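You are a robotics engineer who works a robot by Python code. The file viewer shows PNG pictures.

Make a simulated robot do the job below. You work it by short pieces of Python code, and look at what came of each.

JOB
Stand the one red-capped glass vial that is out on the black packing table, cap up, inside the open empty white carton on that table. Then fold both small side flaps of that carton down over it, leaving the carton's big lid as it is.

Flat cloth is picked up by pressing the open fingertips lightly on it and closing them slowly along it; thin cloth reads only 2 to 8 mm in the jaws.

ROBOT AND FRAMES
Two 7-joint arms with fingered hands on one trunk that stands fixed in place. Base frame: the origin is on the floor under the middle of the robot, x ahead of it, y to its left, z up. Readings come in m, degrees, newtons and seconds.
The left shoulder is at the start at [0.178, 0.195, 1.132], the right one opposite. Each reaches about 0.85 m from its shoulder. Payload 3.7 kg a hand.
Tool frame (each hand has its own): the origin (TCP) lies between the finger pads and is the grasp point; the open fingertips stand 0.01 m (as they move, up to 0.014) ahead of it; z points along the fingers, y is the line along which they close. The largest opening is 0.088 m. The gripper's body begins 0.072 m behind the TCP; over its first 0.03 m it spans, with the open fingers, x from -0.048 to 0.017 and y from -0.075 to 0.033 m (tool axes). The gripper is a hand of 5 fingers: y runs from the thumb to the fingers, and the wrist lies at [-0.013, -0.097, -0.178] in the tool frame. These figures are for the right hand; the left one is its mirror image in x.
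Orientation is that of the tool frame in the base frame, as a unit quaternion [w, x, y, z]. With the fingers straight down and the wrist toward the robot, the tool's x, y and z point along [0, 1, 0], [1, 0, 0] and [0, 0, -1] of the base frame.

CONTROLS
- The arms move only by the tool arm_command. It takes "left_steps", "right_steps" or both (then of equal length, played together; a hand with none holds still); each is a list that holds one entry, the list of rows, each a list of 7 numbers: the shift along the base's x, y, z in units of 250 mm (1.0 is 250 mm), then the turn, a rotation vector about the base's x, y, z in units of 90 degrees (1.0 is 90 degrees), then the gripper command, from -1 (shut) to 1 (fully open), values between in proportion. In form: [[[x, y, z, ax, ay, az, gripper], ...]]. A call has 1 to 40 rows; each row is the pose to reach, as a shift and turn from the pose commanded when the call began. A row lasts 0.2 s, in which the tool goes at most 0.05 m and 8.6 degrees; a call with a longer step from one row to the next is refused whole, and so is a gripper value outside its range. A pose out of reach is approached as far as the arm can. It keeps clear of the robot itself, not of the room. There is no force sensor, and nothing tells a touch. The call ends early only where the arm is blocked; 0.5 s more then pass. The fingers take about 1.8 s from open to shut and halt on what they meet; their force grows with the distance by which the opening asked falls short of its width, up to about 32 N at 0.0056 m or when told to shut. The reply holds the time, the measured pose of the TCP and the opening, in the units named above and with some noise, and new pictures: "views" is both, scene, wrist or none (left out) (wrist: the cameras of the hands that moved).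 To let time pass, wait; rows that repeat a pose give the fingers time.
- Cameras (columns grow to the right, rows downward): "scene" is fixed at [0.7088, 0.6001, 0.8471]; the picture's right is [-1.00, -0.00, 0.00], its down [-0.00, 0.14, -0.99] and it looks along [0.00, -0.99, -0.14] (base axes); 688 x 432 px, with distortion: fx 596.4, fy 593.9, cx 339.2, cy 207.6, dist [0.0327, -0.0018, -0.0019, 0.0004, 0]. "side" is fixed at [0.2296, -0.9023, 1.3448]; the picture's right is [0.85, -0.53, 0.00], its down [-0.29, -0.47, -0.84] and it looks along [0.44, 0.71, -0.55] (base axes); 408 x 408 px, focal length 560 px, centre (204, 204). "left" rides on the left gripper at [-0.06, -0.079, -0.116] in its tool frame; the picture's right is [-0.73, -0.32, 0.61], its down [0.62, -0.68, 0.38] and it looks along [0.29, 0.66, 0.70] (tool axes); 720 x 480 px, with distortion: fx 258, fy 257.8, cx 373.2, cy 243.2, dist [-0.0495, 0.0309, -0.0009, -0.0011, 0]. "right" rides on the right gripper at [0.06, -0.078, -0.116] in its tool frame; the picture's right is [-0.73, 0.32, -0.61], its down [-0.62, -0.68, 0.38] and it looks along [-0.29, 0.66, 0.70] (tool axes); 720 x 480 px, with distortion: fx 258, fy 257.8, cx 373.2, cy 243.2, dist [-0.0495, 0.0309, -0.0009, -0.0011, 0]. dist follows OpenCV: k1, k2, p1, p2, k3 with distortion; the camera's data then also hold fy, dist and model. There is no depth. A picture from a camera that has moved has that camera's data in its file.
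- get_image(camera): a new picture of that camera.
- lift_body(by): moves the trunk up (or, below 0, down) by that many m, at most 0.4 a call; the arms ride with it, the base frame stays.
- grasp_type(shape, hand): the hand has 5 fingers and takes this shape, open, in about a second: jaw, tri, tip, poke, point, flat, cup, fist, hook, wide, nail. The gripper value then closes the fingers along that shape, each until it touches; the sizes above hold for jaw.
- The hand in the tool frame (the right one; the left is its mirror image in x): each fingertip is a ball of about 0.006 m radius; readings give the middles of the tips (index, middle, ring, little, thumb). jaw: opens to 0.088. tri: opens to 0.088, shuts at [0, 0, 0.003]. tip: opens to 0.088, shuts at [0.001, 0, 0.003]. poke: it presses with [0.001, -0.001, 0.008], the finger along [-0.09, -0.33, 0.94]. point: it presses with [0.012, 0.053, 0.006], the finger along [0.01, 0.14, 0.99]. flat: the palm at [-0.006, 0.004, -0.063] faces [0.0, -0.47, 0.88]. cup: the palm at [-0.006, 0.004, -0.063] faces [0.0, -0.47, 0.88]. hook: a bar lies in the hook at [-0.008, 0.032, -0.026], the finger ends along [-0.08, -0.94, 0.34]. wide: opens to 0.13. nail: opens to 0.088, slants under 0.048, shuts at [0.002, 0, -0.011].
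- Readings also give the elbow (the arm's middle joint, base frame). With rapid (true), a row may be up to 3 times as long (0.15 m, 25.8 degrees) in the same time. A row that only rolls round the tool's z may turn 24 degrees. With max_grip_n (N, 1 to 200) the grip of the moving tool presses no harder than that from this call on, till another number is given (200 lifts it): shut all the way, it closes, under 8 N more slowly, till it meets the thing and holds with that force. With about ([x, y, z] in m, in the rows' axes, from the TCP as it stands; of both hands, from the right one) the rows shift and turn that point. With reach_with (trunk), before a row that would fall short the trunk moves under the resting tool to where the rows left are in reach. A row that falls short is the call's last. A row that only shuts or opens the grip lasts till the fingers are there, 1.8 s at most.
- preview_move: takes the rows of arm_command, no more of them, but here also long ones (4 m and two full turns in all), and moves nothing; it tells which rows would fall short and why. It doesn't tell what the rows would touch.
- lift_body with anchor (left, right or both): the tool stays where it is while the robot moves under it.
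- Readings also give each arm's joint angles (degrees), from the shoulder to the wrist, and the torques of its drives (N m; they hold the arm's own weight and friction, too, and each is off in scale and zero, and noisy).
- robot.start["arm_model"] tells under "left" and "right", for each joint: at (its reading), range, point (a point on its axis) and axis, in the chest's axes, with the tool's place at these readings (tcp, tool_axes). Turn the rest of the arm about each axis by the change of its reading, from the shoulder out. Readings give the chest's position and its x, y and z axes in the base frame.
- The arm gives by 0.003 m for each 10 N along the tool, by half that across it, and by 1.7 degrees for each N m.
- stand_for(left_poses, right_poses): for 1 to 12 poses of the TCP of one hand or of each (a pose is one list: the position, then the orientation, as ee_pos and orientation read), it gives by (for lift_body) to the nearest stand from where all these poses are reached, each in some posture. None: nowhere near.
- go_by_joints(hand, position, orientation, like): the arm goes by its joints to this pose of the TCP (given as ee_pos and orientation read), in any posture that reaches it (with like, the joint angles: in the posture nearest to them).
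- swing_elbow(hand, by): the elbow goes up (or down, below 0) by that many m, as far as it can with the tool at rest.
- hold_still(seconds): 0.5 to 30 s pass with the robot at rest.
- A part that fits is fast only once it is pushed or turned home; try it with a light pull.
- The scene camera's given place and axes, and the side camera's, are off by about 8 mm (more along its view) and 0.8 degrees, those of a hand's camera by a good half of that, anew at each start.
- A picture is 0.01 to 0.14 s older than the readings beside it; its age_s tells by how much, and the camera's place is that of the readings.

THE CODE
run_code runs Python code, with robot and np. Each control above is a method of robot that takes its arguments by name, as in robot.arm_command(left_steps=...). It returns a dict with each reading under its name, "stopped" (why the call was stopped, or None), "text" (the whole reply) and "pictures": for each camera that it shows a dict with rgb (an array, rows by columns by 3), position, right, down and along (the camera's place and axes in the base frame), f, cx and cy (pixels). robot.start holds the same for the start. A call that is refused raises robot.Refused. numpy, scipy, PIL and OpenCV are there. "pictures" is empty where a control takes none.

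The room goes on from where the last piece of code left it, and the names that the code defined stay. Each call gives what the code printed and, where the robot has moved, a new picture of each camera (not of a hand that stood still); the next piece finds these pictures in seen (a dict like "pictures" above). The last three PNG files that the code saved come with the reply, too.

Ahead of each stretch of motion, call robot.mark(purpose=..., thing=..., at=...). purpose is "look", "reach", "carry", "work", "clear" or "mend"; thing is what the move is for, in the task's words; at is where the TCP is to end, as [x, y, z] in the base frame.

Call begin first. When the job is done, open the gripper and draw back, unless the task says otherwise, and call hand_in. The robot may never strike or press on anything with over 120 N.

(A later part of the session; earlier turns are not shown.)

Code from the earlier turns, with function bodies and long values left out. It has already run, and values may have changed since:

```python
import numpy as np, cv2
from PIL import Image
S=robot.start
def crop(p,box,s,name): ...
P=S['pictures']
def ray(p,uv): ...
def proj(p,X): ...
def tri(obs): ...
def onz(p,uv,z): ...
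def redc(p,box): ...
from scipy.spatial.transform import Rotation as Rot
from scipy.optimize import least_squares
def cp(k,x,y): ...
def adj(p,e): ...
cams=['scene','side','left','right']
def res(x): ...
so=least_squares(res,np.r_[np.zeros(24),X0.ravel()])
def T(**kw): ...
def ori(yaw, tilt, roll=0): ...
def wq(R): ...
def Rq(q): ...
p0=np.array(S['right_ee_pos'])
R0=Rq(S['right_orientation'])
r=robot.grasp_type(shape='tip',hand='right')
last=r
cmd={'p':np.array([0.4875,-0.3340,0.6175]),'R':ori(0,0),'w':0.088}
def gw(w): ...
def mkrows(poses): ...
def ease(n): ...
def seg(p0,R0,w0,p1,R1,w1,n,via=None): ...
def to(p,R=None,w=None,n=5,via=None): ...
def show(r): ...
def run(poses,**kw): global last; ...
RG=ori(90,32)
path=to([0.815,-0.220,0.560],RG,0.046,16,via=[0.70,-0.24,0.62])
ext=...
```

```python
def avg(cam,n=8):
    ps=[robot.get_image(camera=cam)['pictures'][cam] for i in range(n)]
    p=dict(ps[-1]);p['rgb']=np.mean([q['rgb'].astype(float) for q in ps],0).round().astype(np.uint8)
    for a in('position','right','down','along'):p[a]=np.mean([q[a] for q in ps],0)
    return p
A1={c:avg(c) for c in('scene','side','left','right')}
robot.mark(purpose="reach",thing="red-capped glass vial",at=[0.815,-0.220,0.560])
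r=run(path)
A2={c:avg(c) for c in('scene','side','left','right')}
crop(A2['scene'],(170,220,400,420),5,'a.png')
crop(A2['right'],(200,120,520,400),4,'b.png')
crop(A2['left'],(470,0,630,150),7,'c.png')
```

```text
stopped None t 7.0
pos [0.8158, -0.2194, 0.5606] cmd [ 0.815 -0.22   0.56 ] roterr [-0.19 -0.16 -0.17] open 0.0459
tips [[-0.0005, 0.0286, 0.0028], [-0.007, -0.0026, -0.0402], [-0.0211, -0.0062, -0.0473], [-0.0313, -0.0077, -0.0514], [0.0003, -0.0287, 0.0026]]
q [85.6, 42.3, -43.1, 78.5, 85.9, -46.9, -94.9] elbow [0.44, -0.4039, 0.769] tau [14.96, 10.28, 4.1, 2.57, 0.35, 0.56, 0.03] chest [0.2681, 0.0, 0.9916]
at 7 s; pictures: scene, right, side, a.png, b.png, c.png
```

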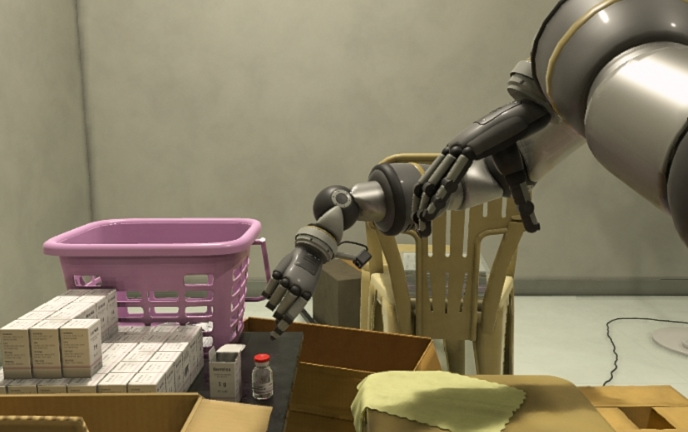

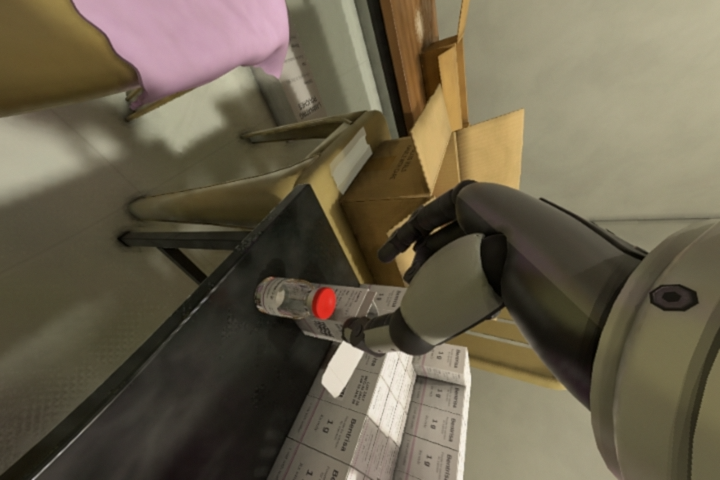

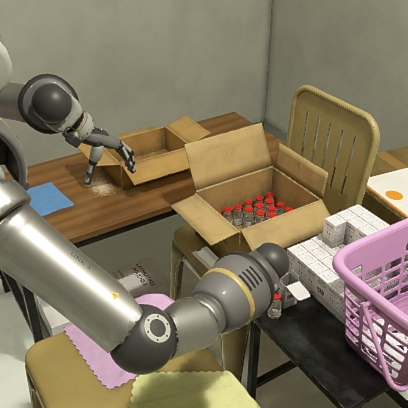

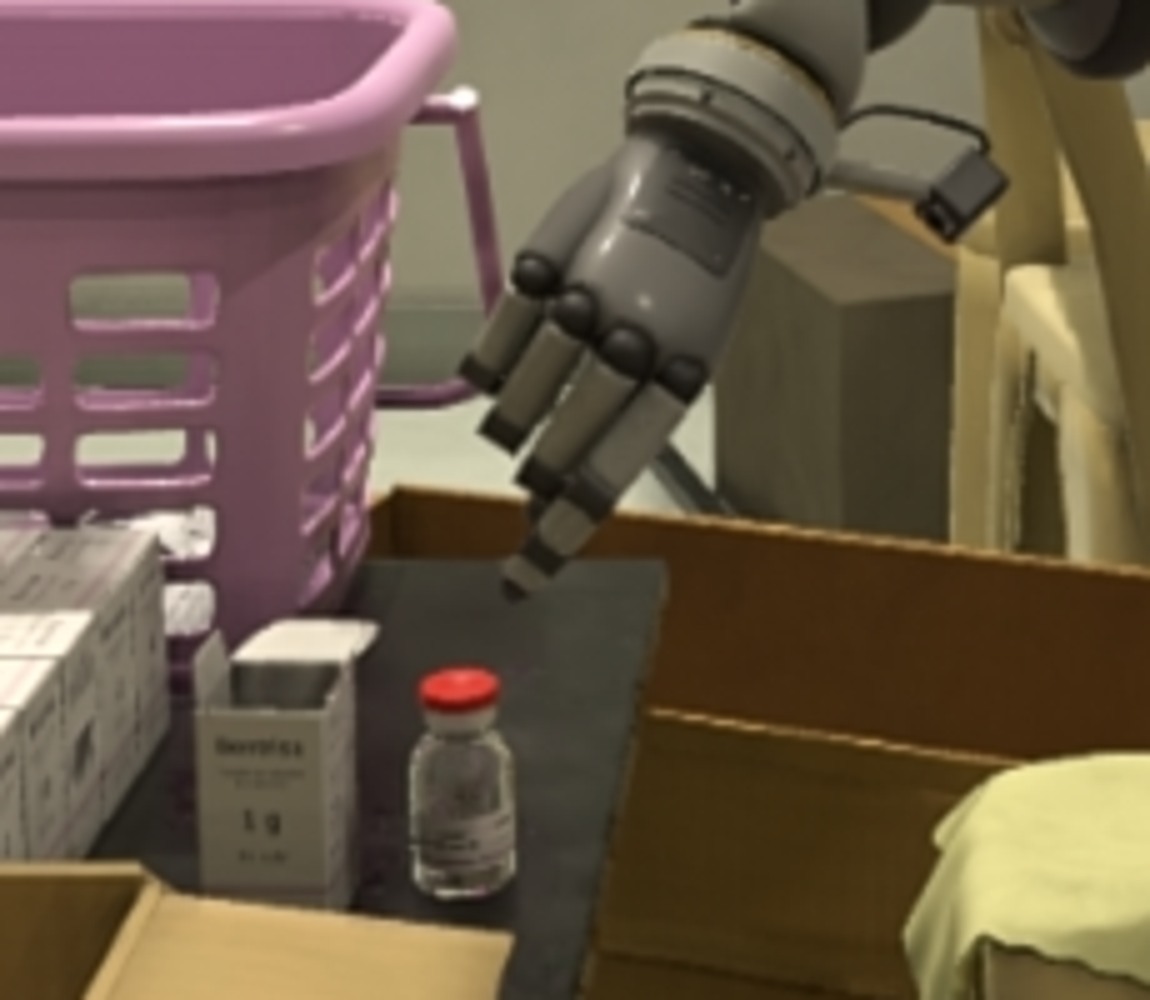

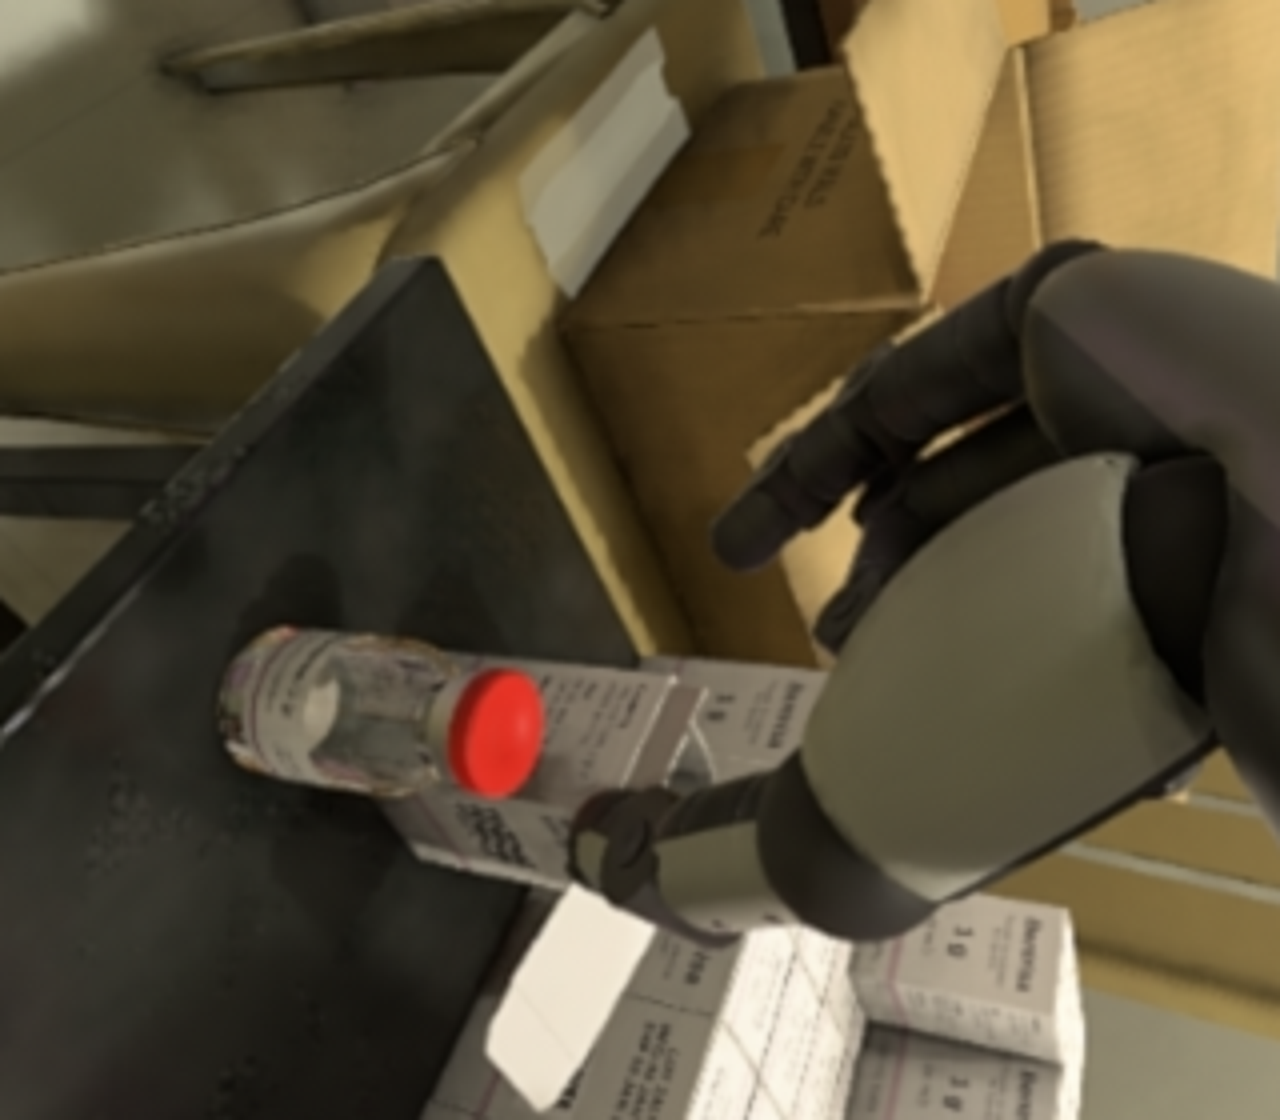

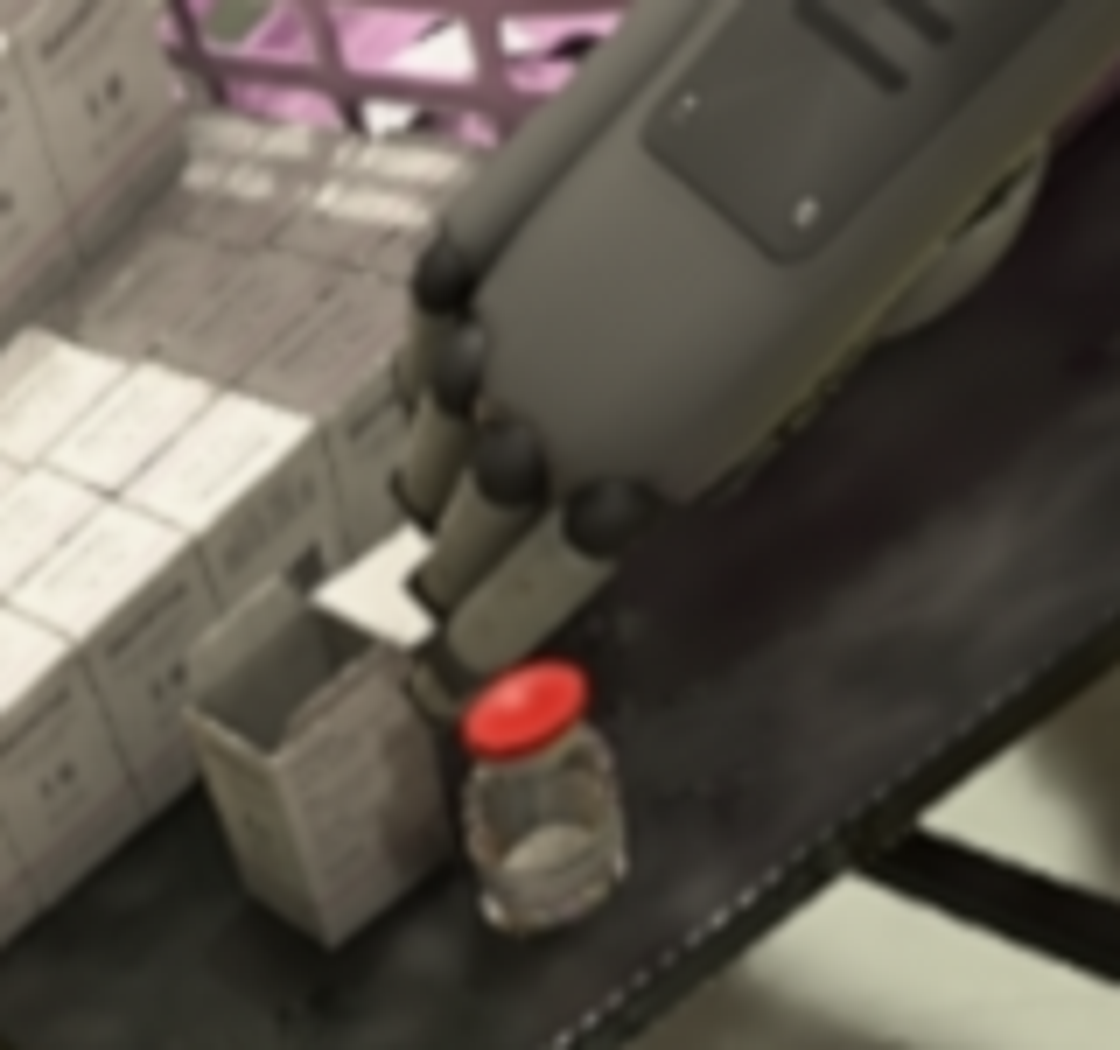

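```python
from PIL import ImageDraw
def readavg(n=10):
    rs=[robot.get_image(camera='side') for i in range(n)]
    p=np.mean([r['right_ee_pos'] for r in rs],0);R=Rot.from_quat([Rq(r['right_orientation']).as_quat() for r in rs]).mean()
    t=np.mean([r['right_fingertips'] for r in rs],0)
    return p,R,t,np.std([r['right_ee_pos'] for r in rs],0)
try:
    H2=readavg();print(H2)
except Exception as e:
    print(e,robot.get_image(camera='side').keys())
    H2=(np.array(last['right_ee_pos']),Rq(last['right_orientation']),np.array(last['right_fingertips']),0)
def tips(H): return H[0]+H[1].apply(H[2])
def view(p,box,s,name,polys=(),balls=(),gamma=1.0,grid=True):
    a=(255*(p['rgb']/255.)**gamma).astype(np.uint8)
    im=Image.fromarray(a).crop(box); im=im.resize((im.width*s,im.height*s),Image.BICUBIC);d=ImageDraw.Draw(im)
    f=lambda X:[tuple((u+.5-np.array(box[:2]))*s) for u in proj(p,np.array(X,float))]
    for L in polys:d.line(f(L),fill=(0,255,0),width=1)
    for c,rad in balls:
        v=c-p['position'];v/=np.linalg.norm(v);e1=np.cross(v,[0,0,1]);e1/=np.linalg.norm(e1);e2=np.cross(v,e1)
        d.line(f([c+rad*(np.cos(t)*e1+np.sin(t)*e2) for t in np.linspace(0,2*np.pi,30)]),fill=(0,255,255),width=1)
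    if name: im.save(name)
    return im
E0=so.x[:24].reshape(4,6)
bl=[(tips(H2)[i],.006) for i in (0,4)]
view(adj(A2['scene'],E0[0]),(200,310,300,410),11,'a.png',balls=bl,gamma=.7)
view(A2['right'],(245,230,415,405),7,'b.png',balls=bl,gamma=.6)
view(A2['left'],(485,55,585,145),11,'c.png',balls=bl,gamma=.7)
```

```text
'right_ee_pos' dict_keys(['stopped', 'text', 'taken', 'pictures'])
at 7 s; pictures: a.png, b.png, c.png
```

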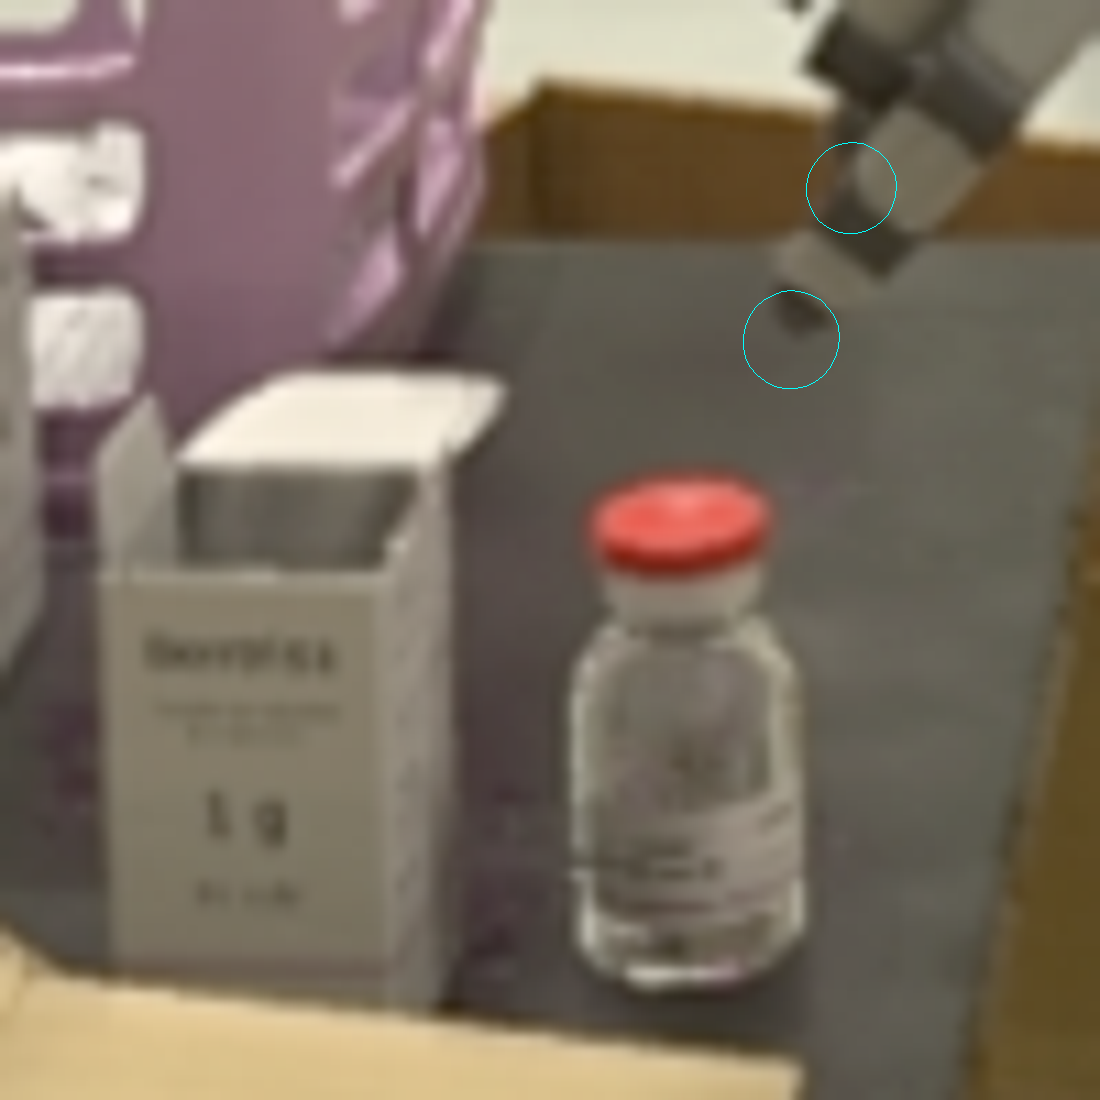

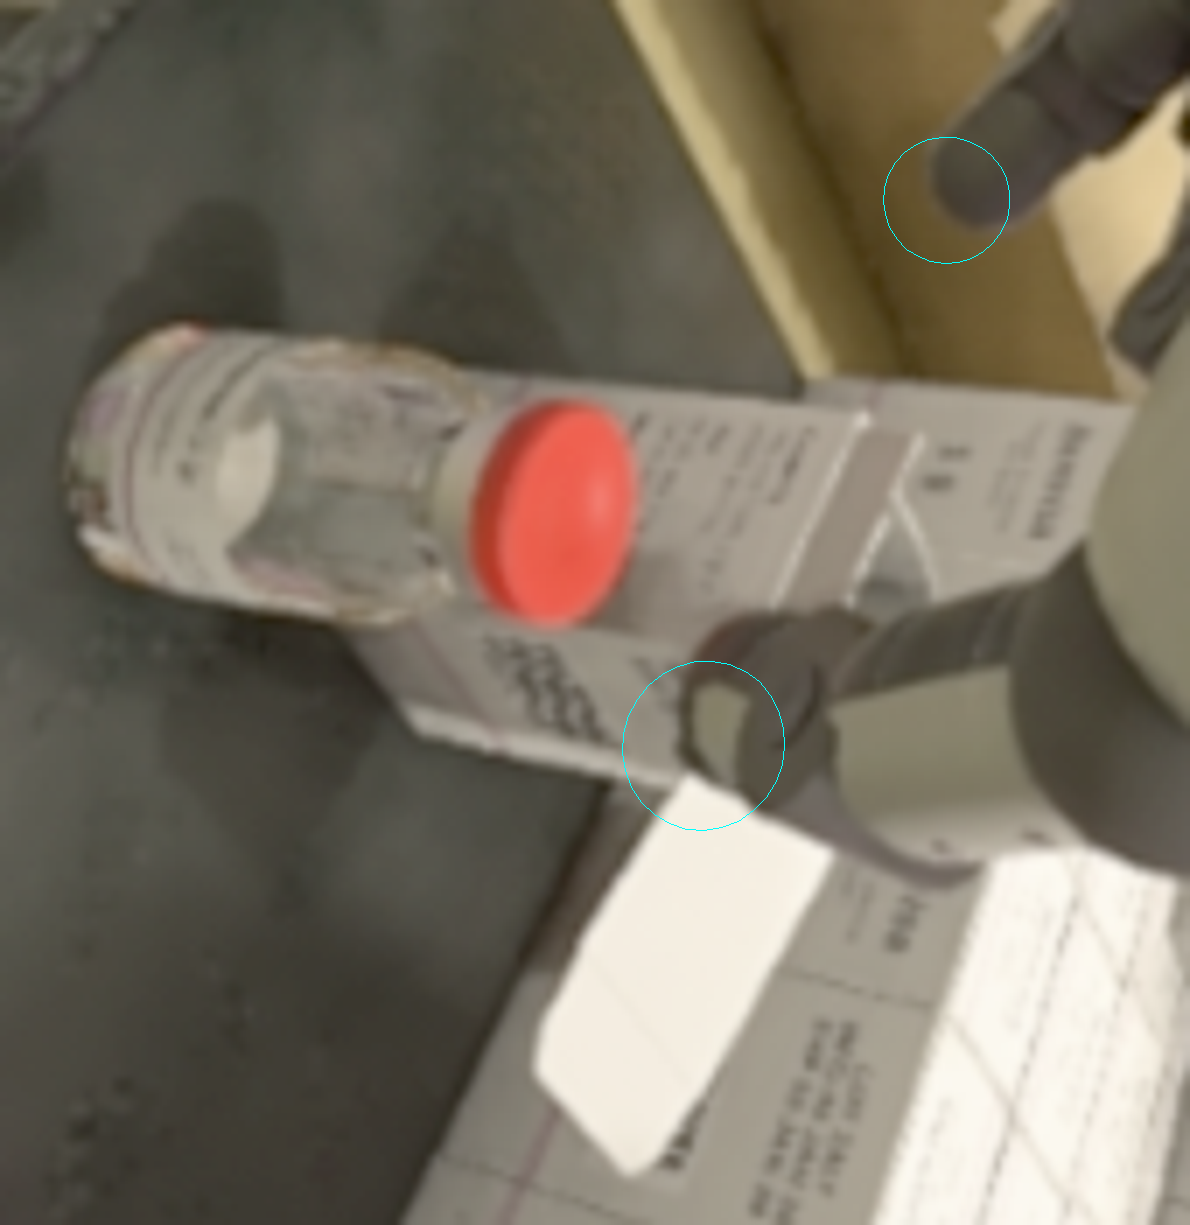

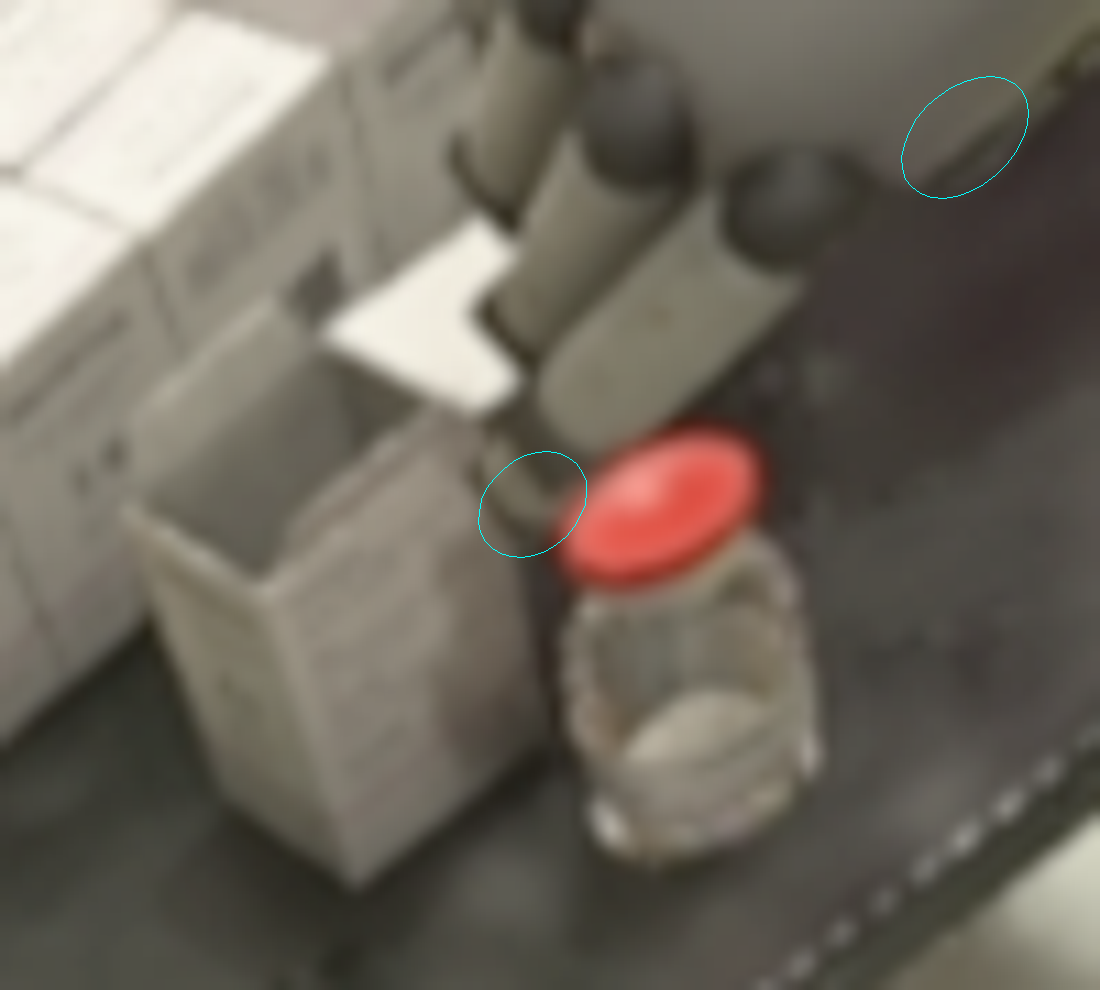

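```python
view(A1['right'],(265,10,425,150),8,'a.png',gamma=.7)
view(A1['left'],(395,10,575,195),7,'b.png',gamma=.7)
view(A2['right'],(270,100,540,480),4,'c.png',gamma=.7)
```

```text
at 7 s; pictures: a.png, b.png, c.png
```

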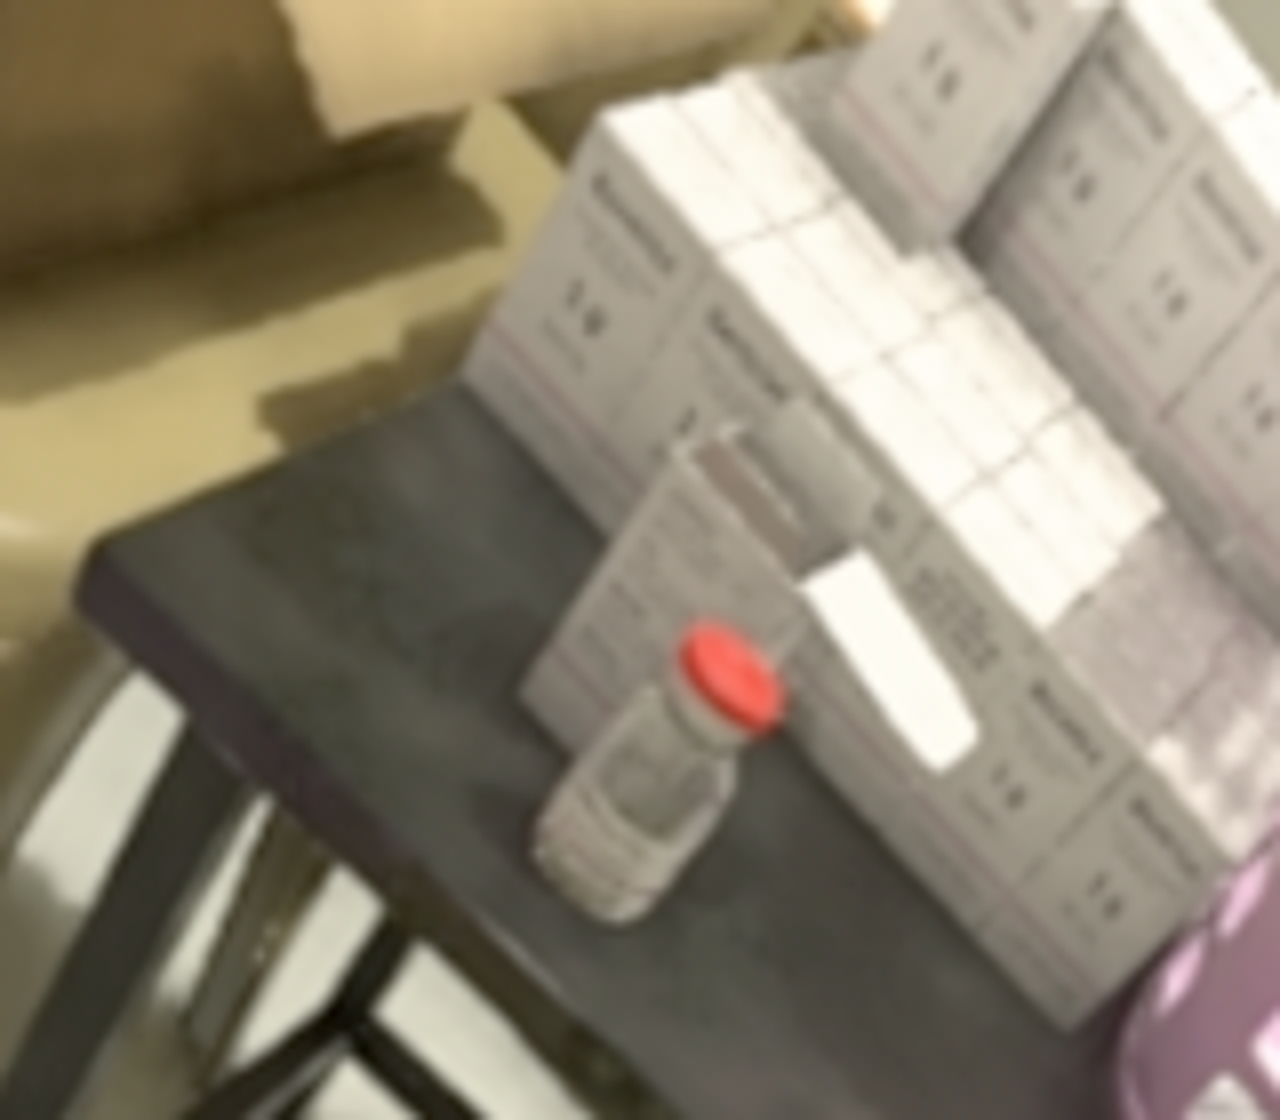

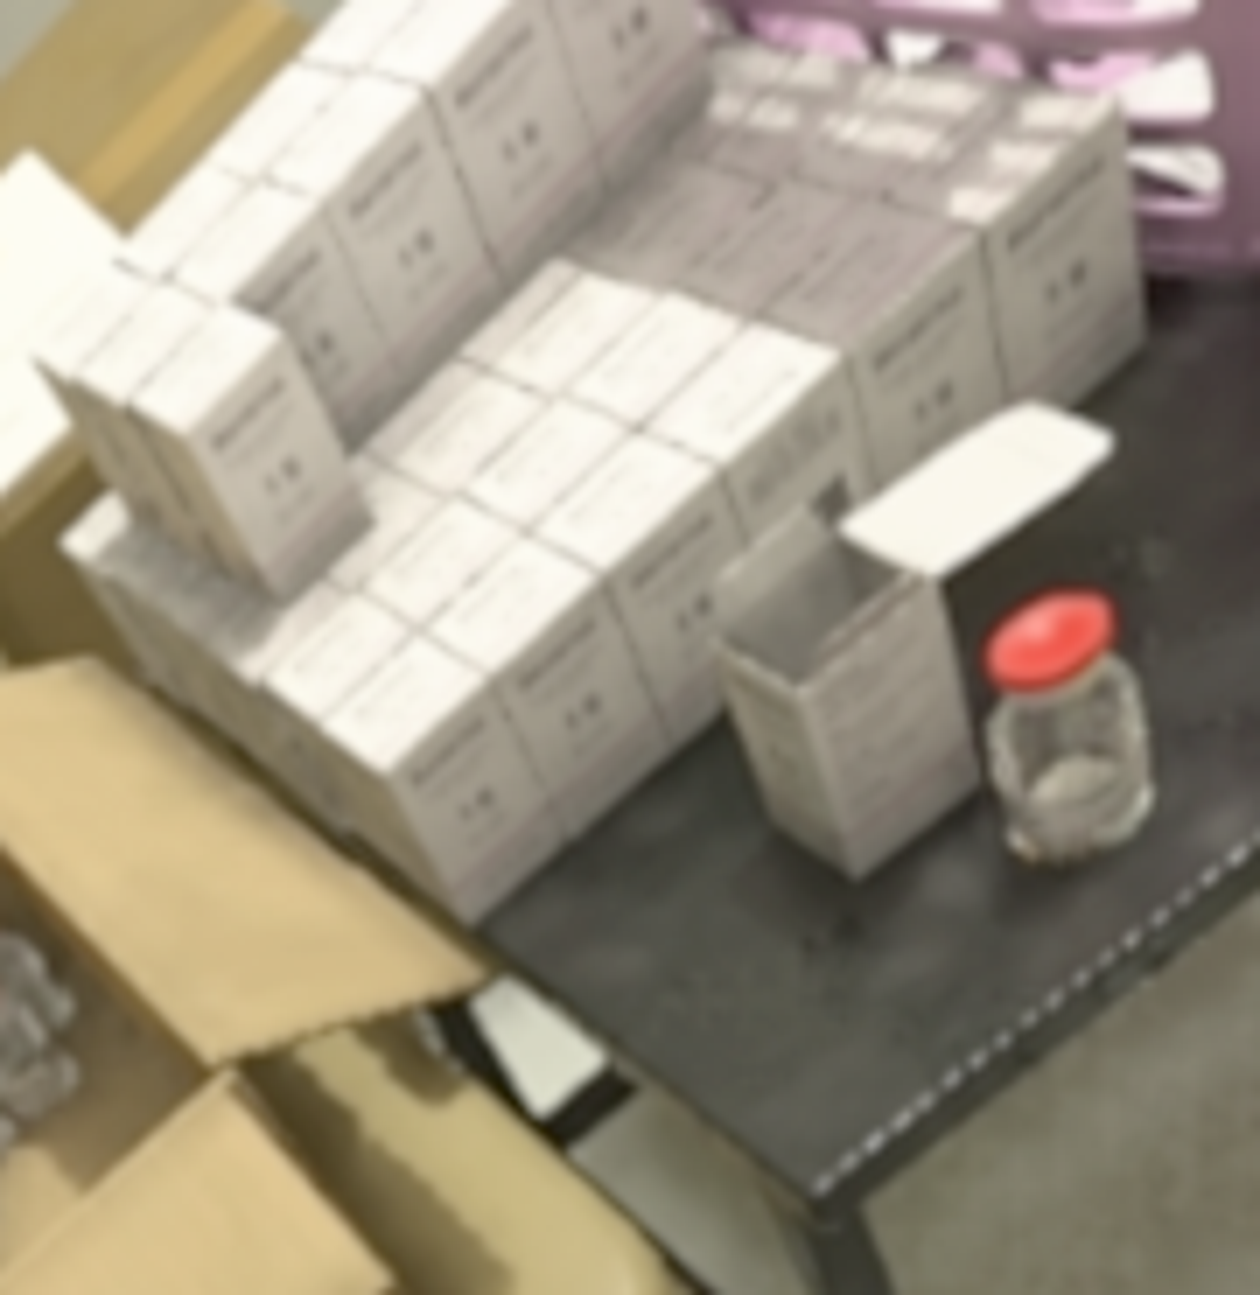

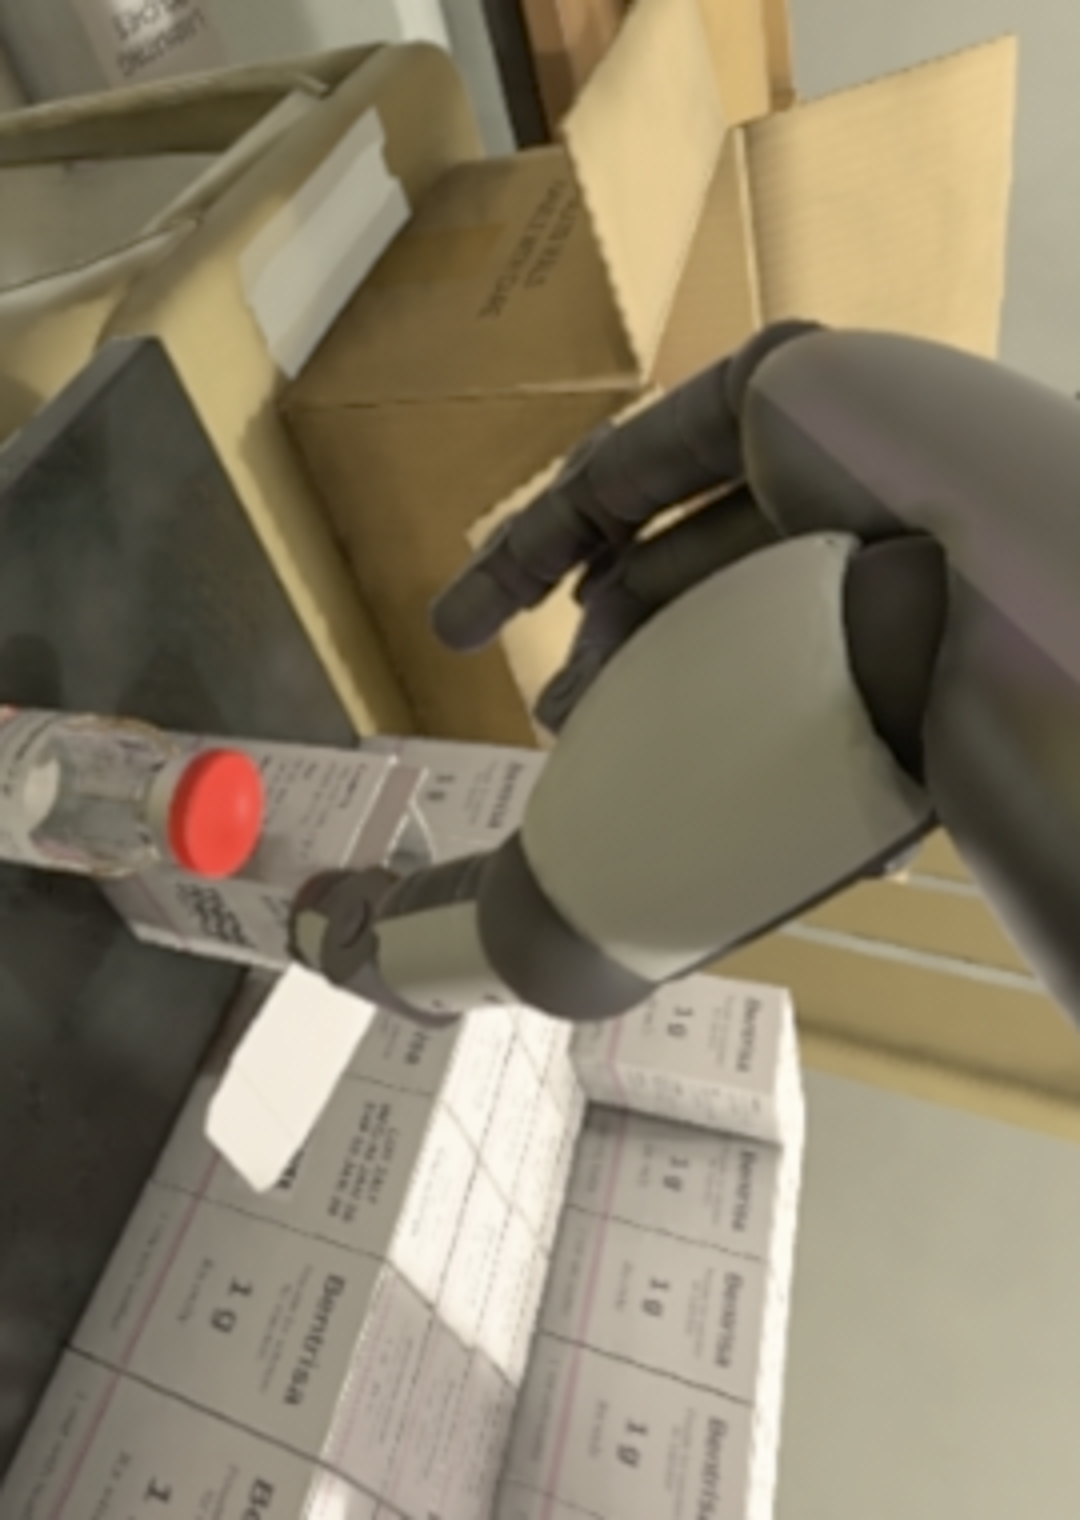

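```python
V={'sc':('scene',A1['scene']),'sd':('side',A1['side']),'L0':('left',P['left']),'L1':('left',A1['left']),'R0':('right',P['right']),'R1':('right',A1['right']),'R2':('right',A2['right'])}
OBS=[]
def add(v,org,s,sig=0.5,**kw):
    for n,xy in kw.items(): OBS.append((v,n,np.array([org[0]+xy[0]/s-.5,org[1]+xy[1]/s-.5]),sig))
add('sc',(200,310),11,Tpp=(102,573),Tmp=(385,573),Tpm=(178,463),Fp=(98,458),Fm=(150,395),Lp=(285,372),Lm=(507,382))
add('sc',(0,200),4,0.8,sTL=(628,738),sTR=(805,505),U=(357,512),s4=(725,606),s5=(752,570),bf=(1090,828))
add('sd',(255,260),12,Tmp=(255,210),Tmm=(383,320),Tpm=(525,252),Bmm=(345,588),Bpm=(503,520),Fp=(452,115),Fm=(527,187),Lp=(662,435),Lm=(540,488),sBL=(367,135))
OBS[:]=[o for o in OBS if not(o[0]=='sc' and o[1] in('s4','s5','bf'))]
add('L0',(495,115),10,Tpp=(210,405),Tmp=(315,485),Tmm=(472,372),Tpm=(358,292),Bmp=(368,665),Bmm=(512,560),Lp=(570,160),Lm=(675,228),s4=(357,70),s3=(210,185))
add('L0',(420,0),4,0.8,sTL=(225,672),sTR=(568,390),U=(137,497),tc=(432,878),sBR=(578,475),sBL=(258,725),bf=(275,770))
add('R0',(275,105),10,Tmm=(480,352),Tpm=(555,295),Tmp=(338,228),Bmp=(218,432),Fp=(485,150),Fm=(567,238),Lp=(688,470),Lm=(625,530),s4=(778,335),sBL=(178,72),sBR=(843,715))
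add('R0',(240,30),4,0.8,sTL=(260,240),U=(418,128),tc=(42,438),bf=(138,270))
add('R1',(265,10),8,Tmp=(676,450),Tmm=(800,587),Tpm=(862,548),Bmp=(520,693),Lp=(980,738),Lm=(938,775),Fp=(800,397),Fm=(880,492),sTL=(603,115),sBL=(463,378),sBR=(1068,1030),s4=(1045,630),s3=(940,510),tc=(100,538),bf=(335,140))
add('L1',(395,10),7,sTL=(385,775),sBL=(470,922),sTR=(1117,100),sBR=(1143,340),s4=(842,352),s3=(718,465),s5=(978,228),U=(185,435),tc=(815,1195),bf=(488,972),Lp=(1035,400),Lm=(1117,437),Fp=(720,578),Fm=(808,505))
add('L1',(485,55),11,Tpp=(125,512),Tmp=(268,598),Tpm=(322,335),Tmm=(478,418),Bmp=(358,890),Bpp=(220,795),Bmm=(548,745))
add('R2',(245,230),7,Tmp=(865,415),Bpm=(420,735),Tpm=(688,775),Lp=(632,1178),Lm=(535,1070),sBL=(805,380))
OBS[:]=[o for o in OBS if not(o[0]=='R2' and o[1] in('Tpm','Lp','Lm'))]
add('R2',(245,230),7,Lp=(832,853),Lm=(632,1178))
OBS[:]=[o for o in OBS if not(o[0]=='R2' and o[1] in('Lp','Lm'))]
add('R2',(270,100),4,0.7,tc=(157,337),s4=(387,1260),s3=(440,1095),s5=(315,1462),U=(783,987),bf=(467,535))
for v,box in {'sc':(245,345,280,370),'sd':(265,285,285,305),'L0':(540,145,570,175),'L1':(530,88,560,115),'R0':(300,140,330,165),'R1':(345,83,368,106),'R2':(305,280,342,325)}.items():
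    OBS.append((v,'cap',redc(V[v][1],box)[0],0.3))
def camadj(k,p,e):
    if k in('scene','side'): return adj(p,e)
    B=np.stack([p['right'],p['down'],p['along']],1)
    return adj(p,np.r_[B@e[:3],B@e[3:]])
def boxpts(b):
    cx,cy,yaw,wx,wy,zt,zb=b;R=Rot.from_euler('z',yaw);o={}
    for a,sx in(('p',1),('m',-1)):
        for c,sy in(('p',1),('m',-1)):
            xy=R.apply([sx*wx/2,sy*wy/2,0])+[cx,cy,0]
            o['T'+a+c]=xy+[0,0,zt];o['B'+a+c]=xy+[0,0,zb]
    return o
def BA(extra=None,verbose=True):
    global EE,BOX,PTS
    b0=np.array([.885,-.2,0,.035,.035,.5317,.466]);bn=boxpts(b0)
    free=sorted({o[1] for o in OBS}-set(bn))
    X0=[tri([(V[o[0]][1],o[2]) for o in OBS if o[1]==n])[0] for n in free]
    vs=list(V)
    def cams_(x):
        E=x[:24].reshape(4,6);D=x[24:24+6*len(vs)].reshape(-1,6)
        return {v:adj(camadj(V[v][0],V[v][1],E[cams.index(V[v][0])]),D[i]) for i,v in enumerate(vs)}
    n0=24+6*len(vs)
    def pts_(x):
        pts=boxpts(x[n0:n0+7]);pts.update(zip(free,x[n0+7:].reshape(-1,3)));return pts
    def res(x):
        C=cams_(x);pts=pts_(x);r=[]
        for v in vs:
            ob=[o for o in OBS if o[0]==v]
            if ob: r+=list(((proj(C[v],np.array([pts[o[1]] for o in ob]))-np.array([o[2] for o in ob]))/np.array([o[3] for o in ob])[:,None]).ravel())
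        E=x[:24].reshape(4,6)
        for i in range(4):
            s=1 if i<2 else .55
            r+=list(E[i,:3]/(0.005*s))+list(E[i,3:]/(np.radians(.5)*s))
        D=x[24:n0].reshape(-1,6)
        for i,v in enumerate(vs):
            s=1e-2 if V[v][0] in('scene','side') else 1
            r+=list(D[i,:3]/(0.0005*s))+list(D[i,3:]/(np.radians(.12)*s))
        if extra: r+=list(extra(C,pts))
        return np.array(r)
    so=least_squares(res,np.r_[np.zeros(n0),b0,np.ravel(X0)],loss='soft_l1',x_scale=1e-3)
    EE=so.x[:24].reshape(4,6);BOX=so.x[n0:n0+7];PTS=pts_(so.x);C=cams_(so.x)
    cov=np.linalg.inv(so.jac.T@so.jac);sd=np.sqrt(np.diag(cov))
    print('cost',so.cost,len(OBS));print('E',EE.round(4));print('box',BOX.round(4),sd[n0:n0+7].round(4))
    for n in free:print(n,PTS[n].round(4),end='; ')
    print()
    for o in OBS:
        e=proj(C[o[0]],PTS[o[1]])[0]-o[2]
        if np.linalg.norm(e)>1.3:print('out',o[0],o[1],e.round(1))
    return C
C=BA()
def cal(k,p): return camadj(k,p,EE[cams.index(k)])
it=tri([(C['sc'],np.array([200+822/11-.5,310+285/11-.5])),(C['R2'],np.array([245+990/7-.5,230+170/7-.5]))])
print('index visible',it,'reading',tips(H2)[0], H2[1].inv().apply(it[0]-tips(H2)[0]))
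view(C['R2'] ,(245,230,415,405),7,'b.png',balls=bl,gamma=.6)
view(cal('scene',A2['scene']),(200,310,300,410),11,'a.png',balls=bl,gamma=.7)
```

```text
cost 33.486670140210826 104
E [[ 0.0073 -0.002   0.0014 -0.0019 -0.0062  0.0081]
 [-0.0007 -0.0017 -0.0004  0.0003  0.0011 -0.0044]
 [-0.0011  0.0014 -0.0023 -0.0055  0.0027 -0.0011]
 [-0.0038 -0.0005  0.0003 -0.0087 -0.0001 -0.0068]]
box [ 0.8863 -0.2006 -0.0437  0.0356  0.0354  0.5247  0.4582] [0.0021 0.0016 0.0108 0.0005 0.0004 0.0029 0.0031]
Fm [ 0.905  -0.2145  0.5358]; Fp [ 0.9062 -0.1907  0.5364]; Lm [ 0.8685 -0.2629  0.5189]; Lp [ 0.8975 -0.2646  0.5193]; U [ 1.044  -0.1348  0.5911]; bf [ 0.8824 -0.0938  0.5096]; cap [ 0.8377 -0.2205  0.5159]; s3 [ 0.9527 -0.2221  0.5247]; s4 [ 0.9525 -0.2586  0.5244]; s5 [ 0.9521 -0.2958  0.5231]; sBL [ 0.9556 -0.1152  0.4571]; sBR [ 0.9501 -0.3318  0.4588]; sTL [ 0.9548 -0.1144  0.5239]; sTR [ 0.9504 -0.3301  0.5241]; tc [ 0.7989 -0.1153  0.4579]; 
out L0 U [-1.8  1.9]
index visible (array([ 0.81514059, -0.19062623,  0.55920476]), [array([-0.2, -0.2]), array([-0.4, -0.3])]) reading [ 0.81780024 -0.190813    0.55840166] [ 0.00182429  0.00017607 -0.00209632]
at 7 s; pictures: b.png, a.png
```

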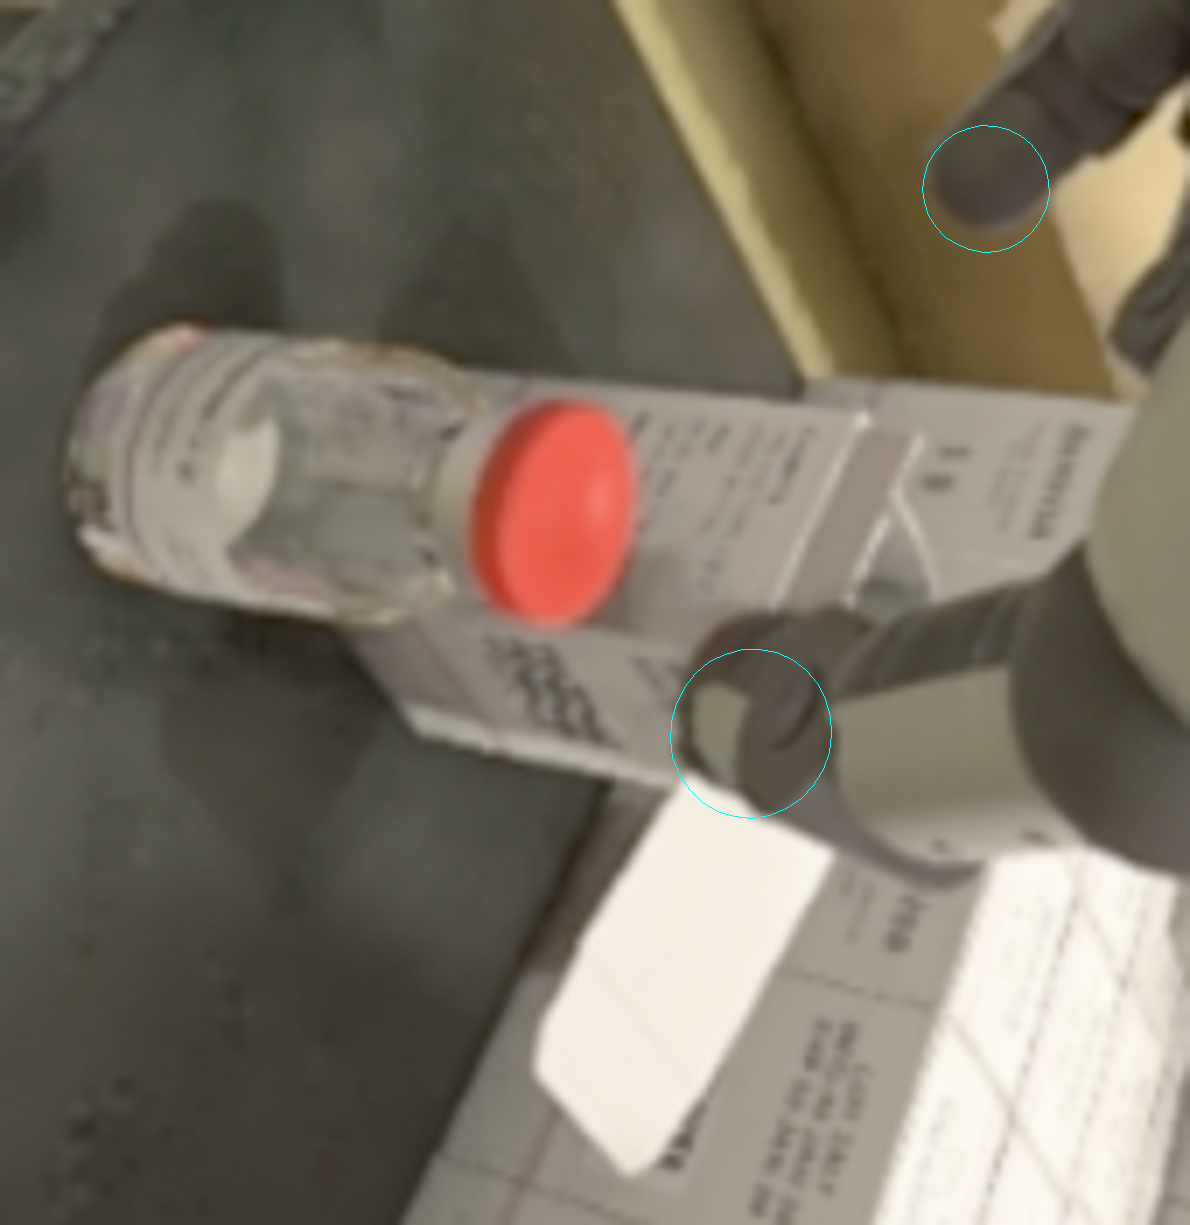

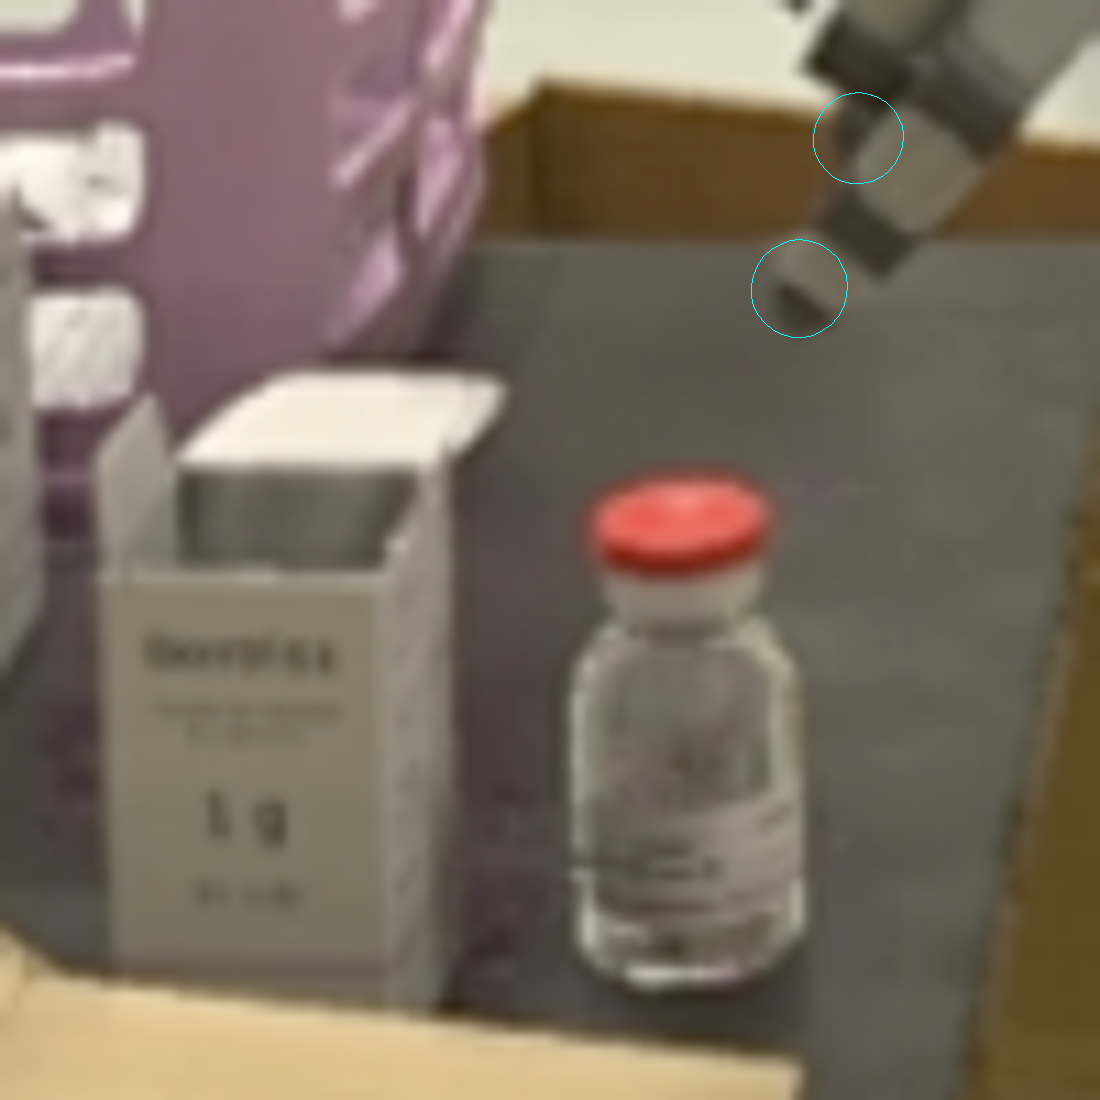

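```python
uvf=lambda org,s,x,y:np.array([org[0]+x/s-.5,org[1]+y/s-.5])
TIPOBS=[('sc',tips(H2)[0],uvf((200,310),11,817,281),.6),('R2',tips(H2)[0],uvf((245,230),7,990,170),1.0),('R2',tips(H2)[4],uvf((245,230),7,762,720),2.0),('sc',tips(H2)[4],uvf((200,310),11,872,120),1.5)]
def extra(C,pts): return np.concatenate([(proj(C[v],X)[0]-uv)/s for v,X,uv,s in TIPOBS])
C=BA(extra)
def circ(c,r): return [np.array(c)+[r*np.cos(t),r*np.sin(t),0] for t in np.linspace(0,2*np.pi,40)]
def vialpolys(c): # c = centre of the red disc
    c=np.array(c);return [circ(c+[0,0,.0015],.011),circ(c-[0,0,.0015],.011),circ(c-[0,0,.008],.010),circ(c-[0,0,.021],.0148),circ(c-[0,0,.0555],.0148)]
def boxpolys(b):
    q=boxpts(b);return [[q[k] for k in('Tpp','Tpm','Tmm','Tmp','Tpp')],[q[k] for k in('Bpp','Bpm','Bmm','Bmp','Bpp')]]+[[q['T'+k],q['B'+k]] for k in('pp','pm','mm','mp')]
pl=vialpolys(PTS['cap'])+boxpolys(BOX)
view(C['R2'] ,(245,230,415,405),7,'b.png',balls=bl,polys=pl,gamma=.6)
view(cal('scene',A2['scene']),(200,310,300,410),11,'a.png',balls=bl,polys=pl,gamma=.7)
view(cal('left',A2['left']),(485,55,585,145),11,'c.png',balls=bl,polys=pl,gamma=.7)
```

```text
cost 34.61155581815592 104
E [[ 0.0092 -0.0011  0.0015 -0.0007 -0.0071  0.0077]
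 [-0.0006 -0.0026 -0.0002 -0.      0.0007 -0.005 ]
 [-0.0016  0.0015 -0.0018 -0.0048  0.0022 -0.001 ]
 [-0.0044  0.0009  0.0007 -0.0074  0.0006 -0.0053]]
box [ 0.8884 -0.2008 -0.0446  0.0357  0.0355  0.5234  0.4567] [0.0008 0.0008 0.0106 0.0005 0.0004 0.0007 0.0009]
Fm [ 0.9072 -0.2148  0.5346]; Fp [ 0.9084 -0.1909  0.5352]; Lm [ 0.8706 -0.2633  0.5175]; Lp [ 0.8997 -0.2651  0.518 ]; U [ 1.0465 -0.1349  0.5903]; bf [ 0.8844 -0.0935  0.5085]; cap [ 0.8397 -0.2208  0.5145]; s3 [ 0.9552 -0.2225  0.5234]; s4 [ 0.955  -0.2592  0.5231]; s5 [ 0.9547 -0.2965  0.5216]; sBL [ 0.958  -0.115   0.4558]; sBR [ 0.9526 -0.3326  0.4572]; sTL [ 0.957  -0.1142  0.5229]; sTR [ 0.9528 -0.3309  0.5228]; tc [ 0.8006 -0.1151  0.4565]; 
out L0 U [-1.8  1.8]
at 7 s; pictures: b.png, a.png, c.png
```

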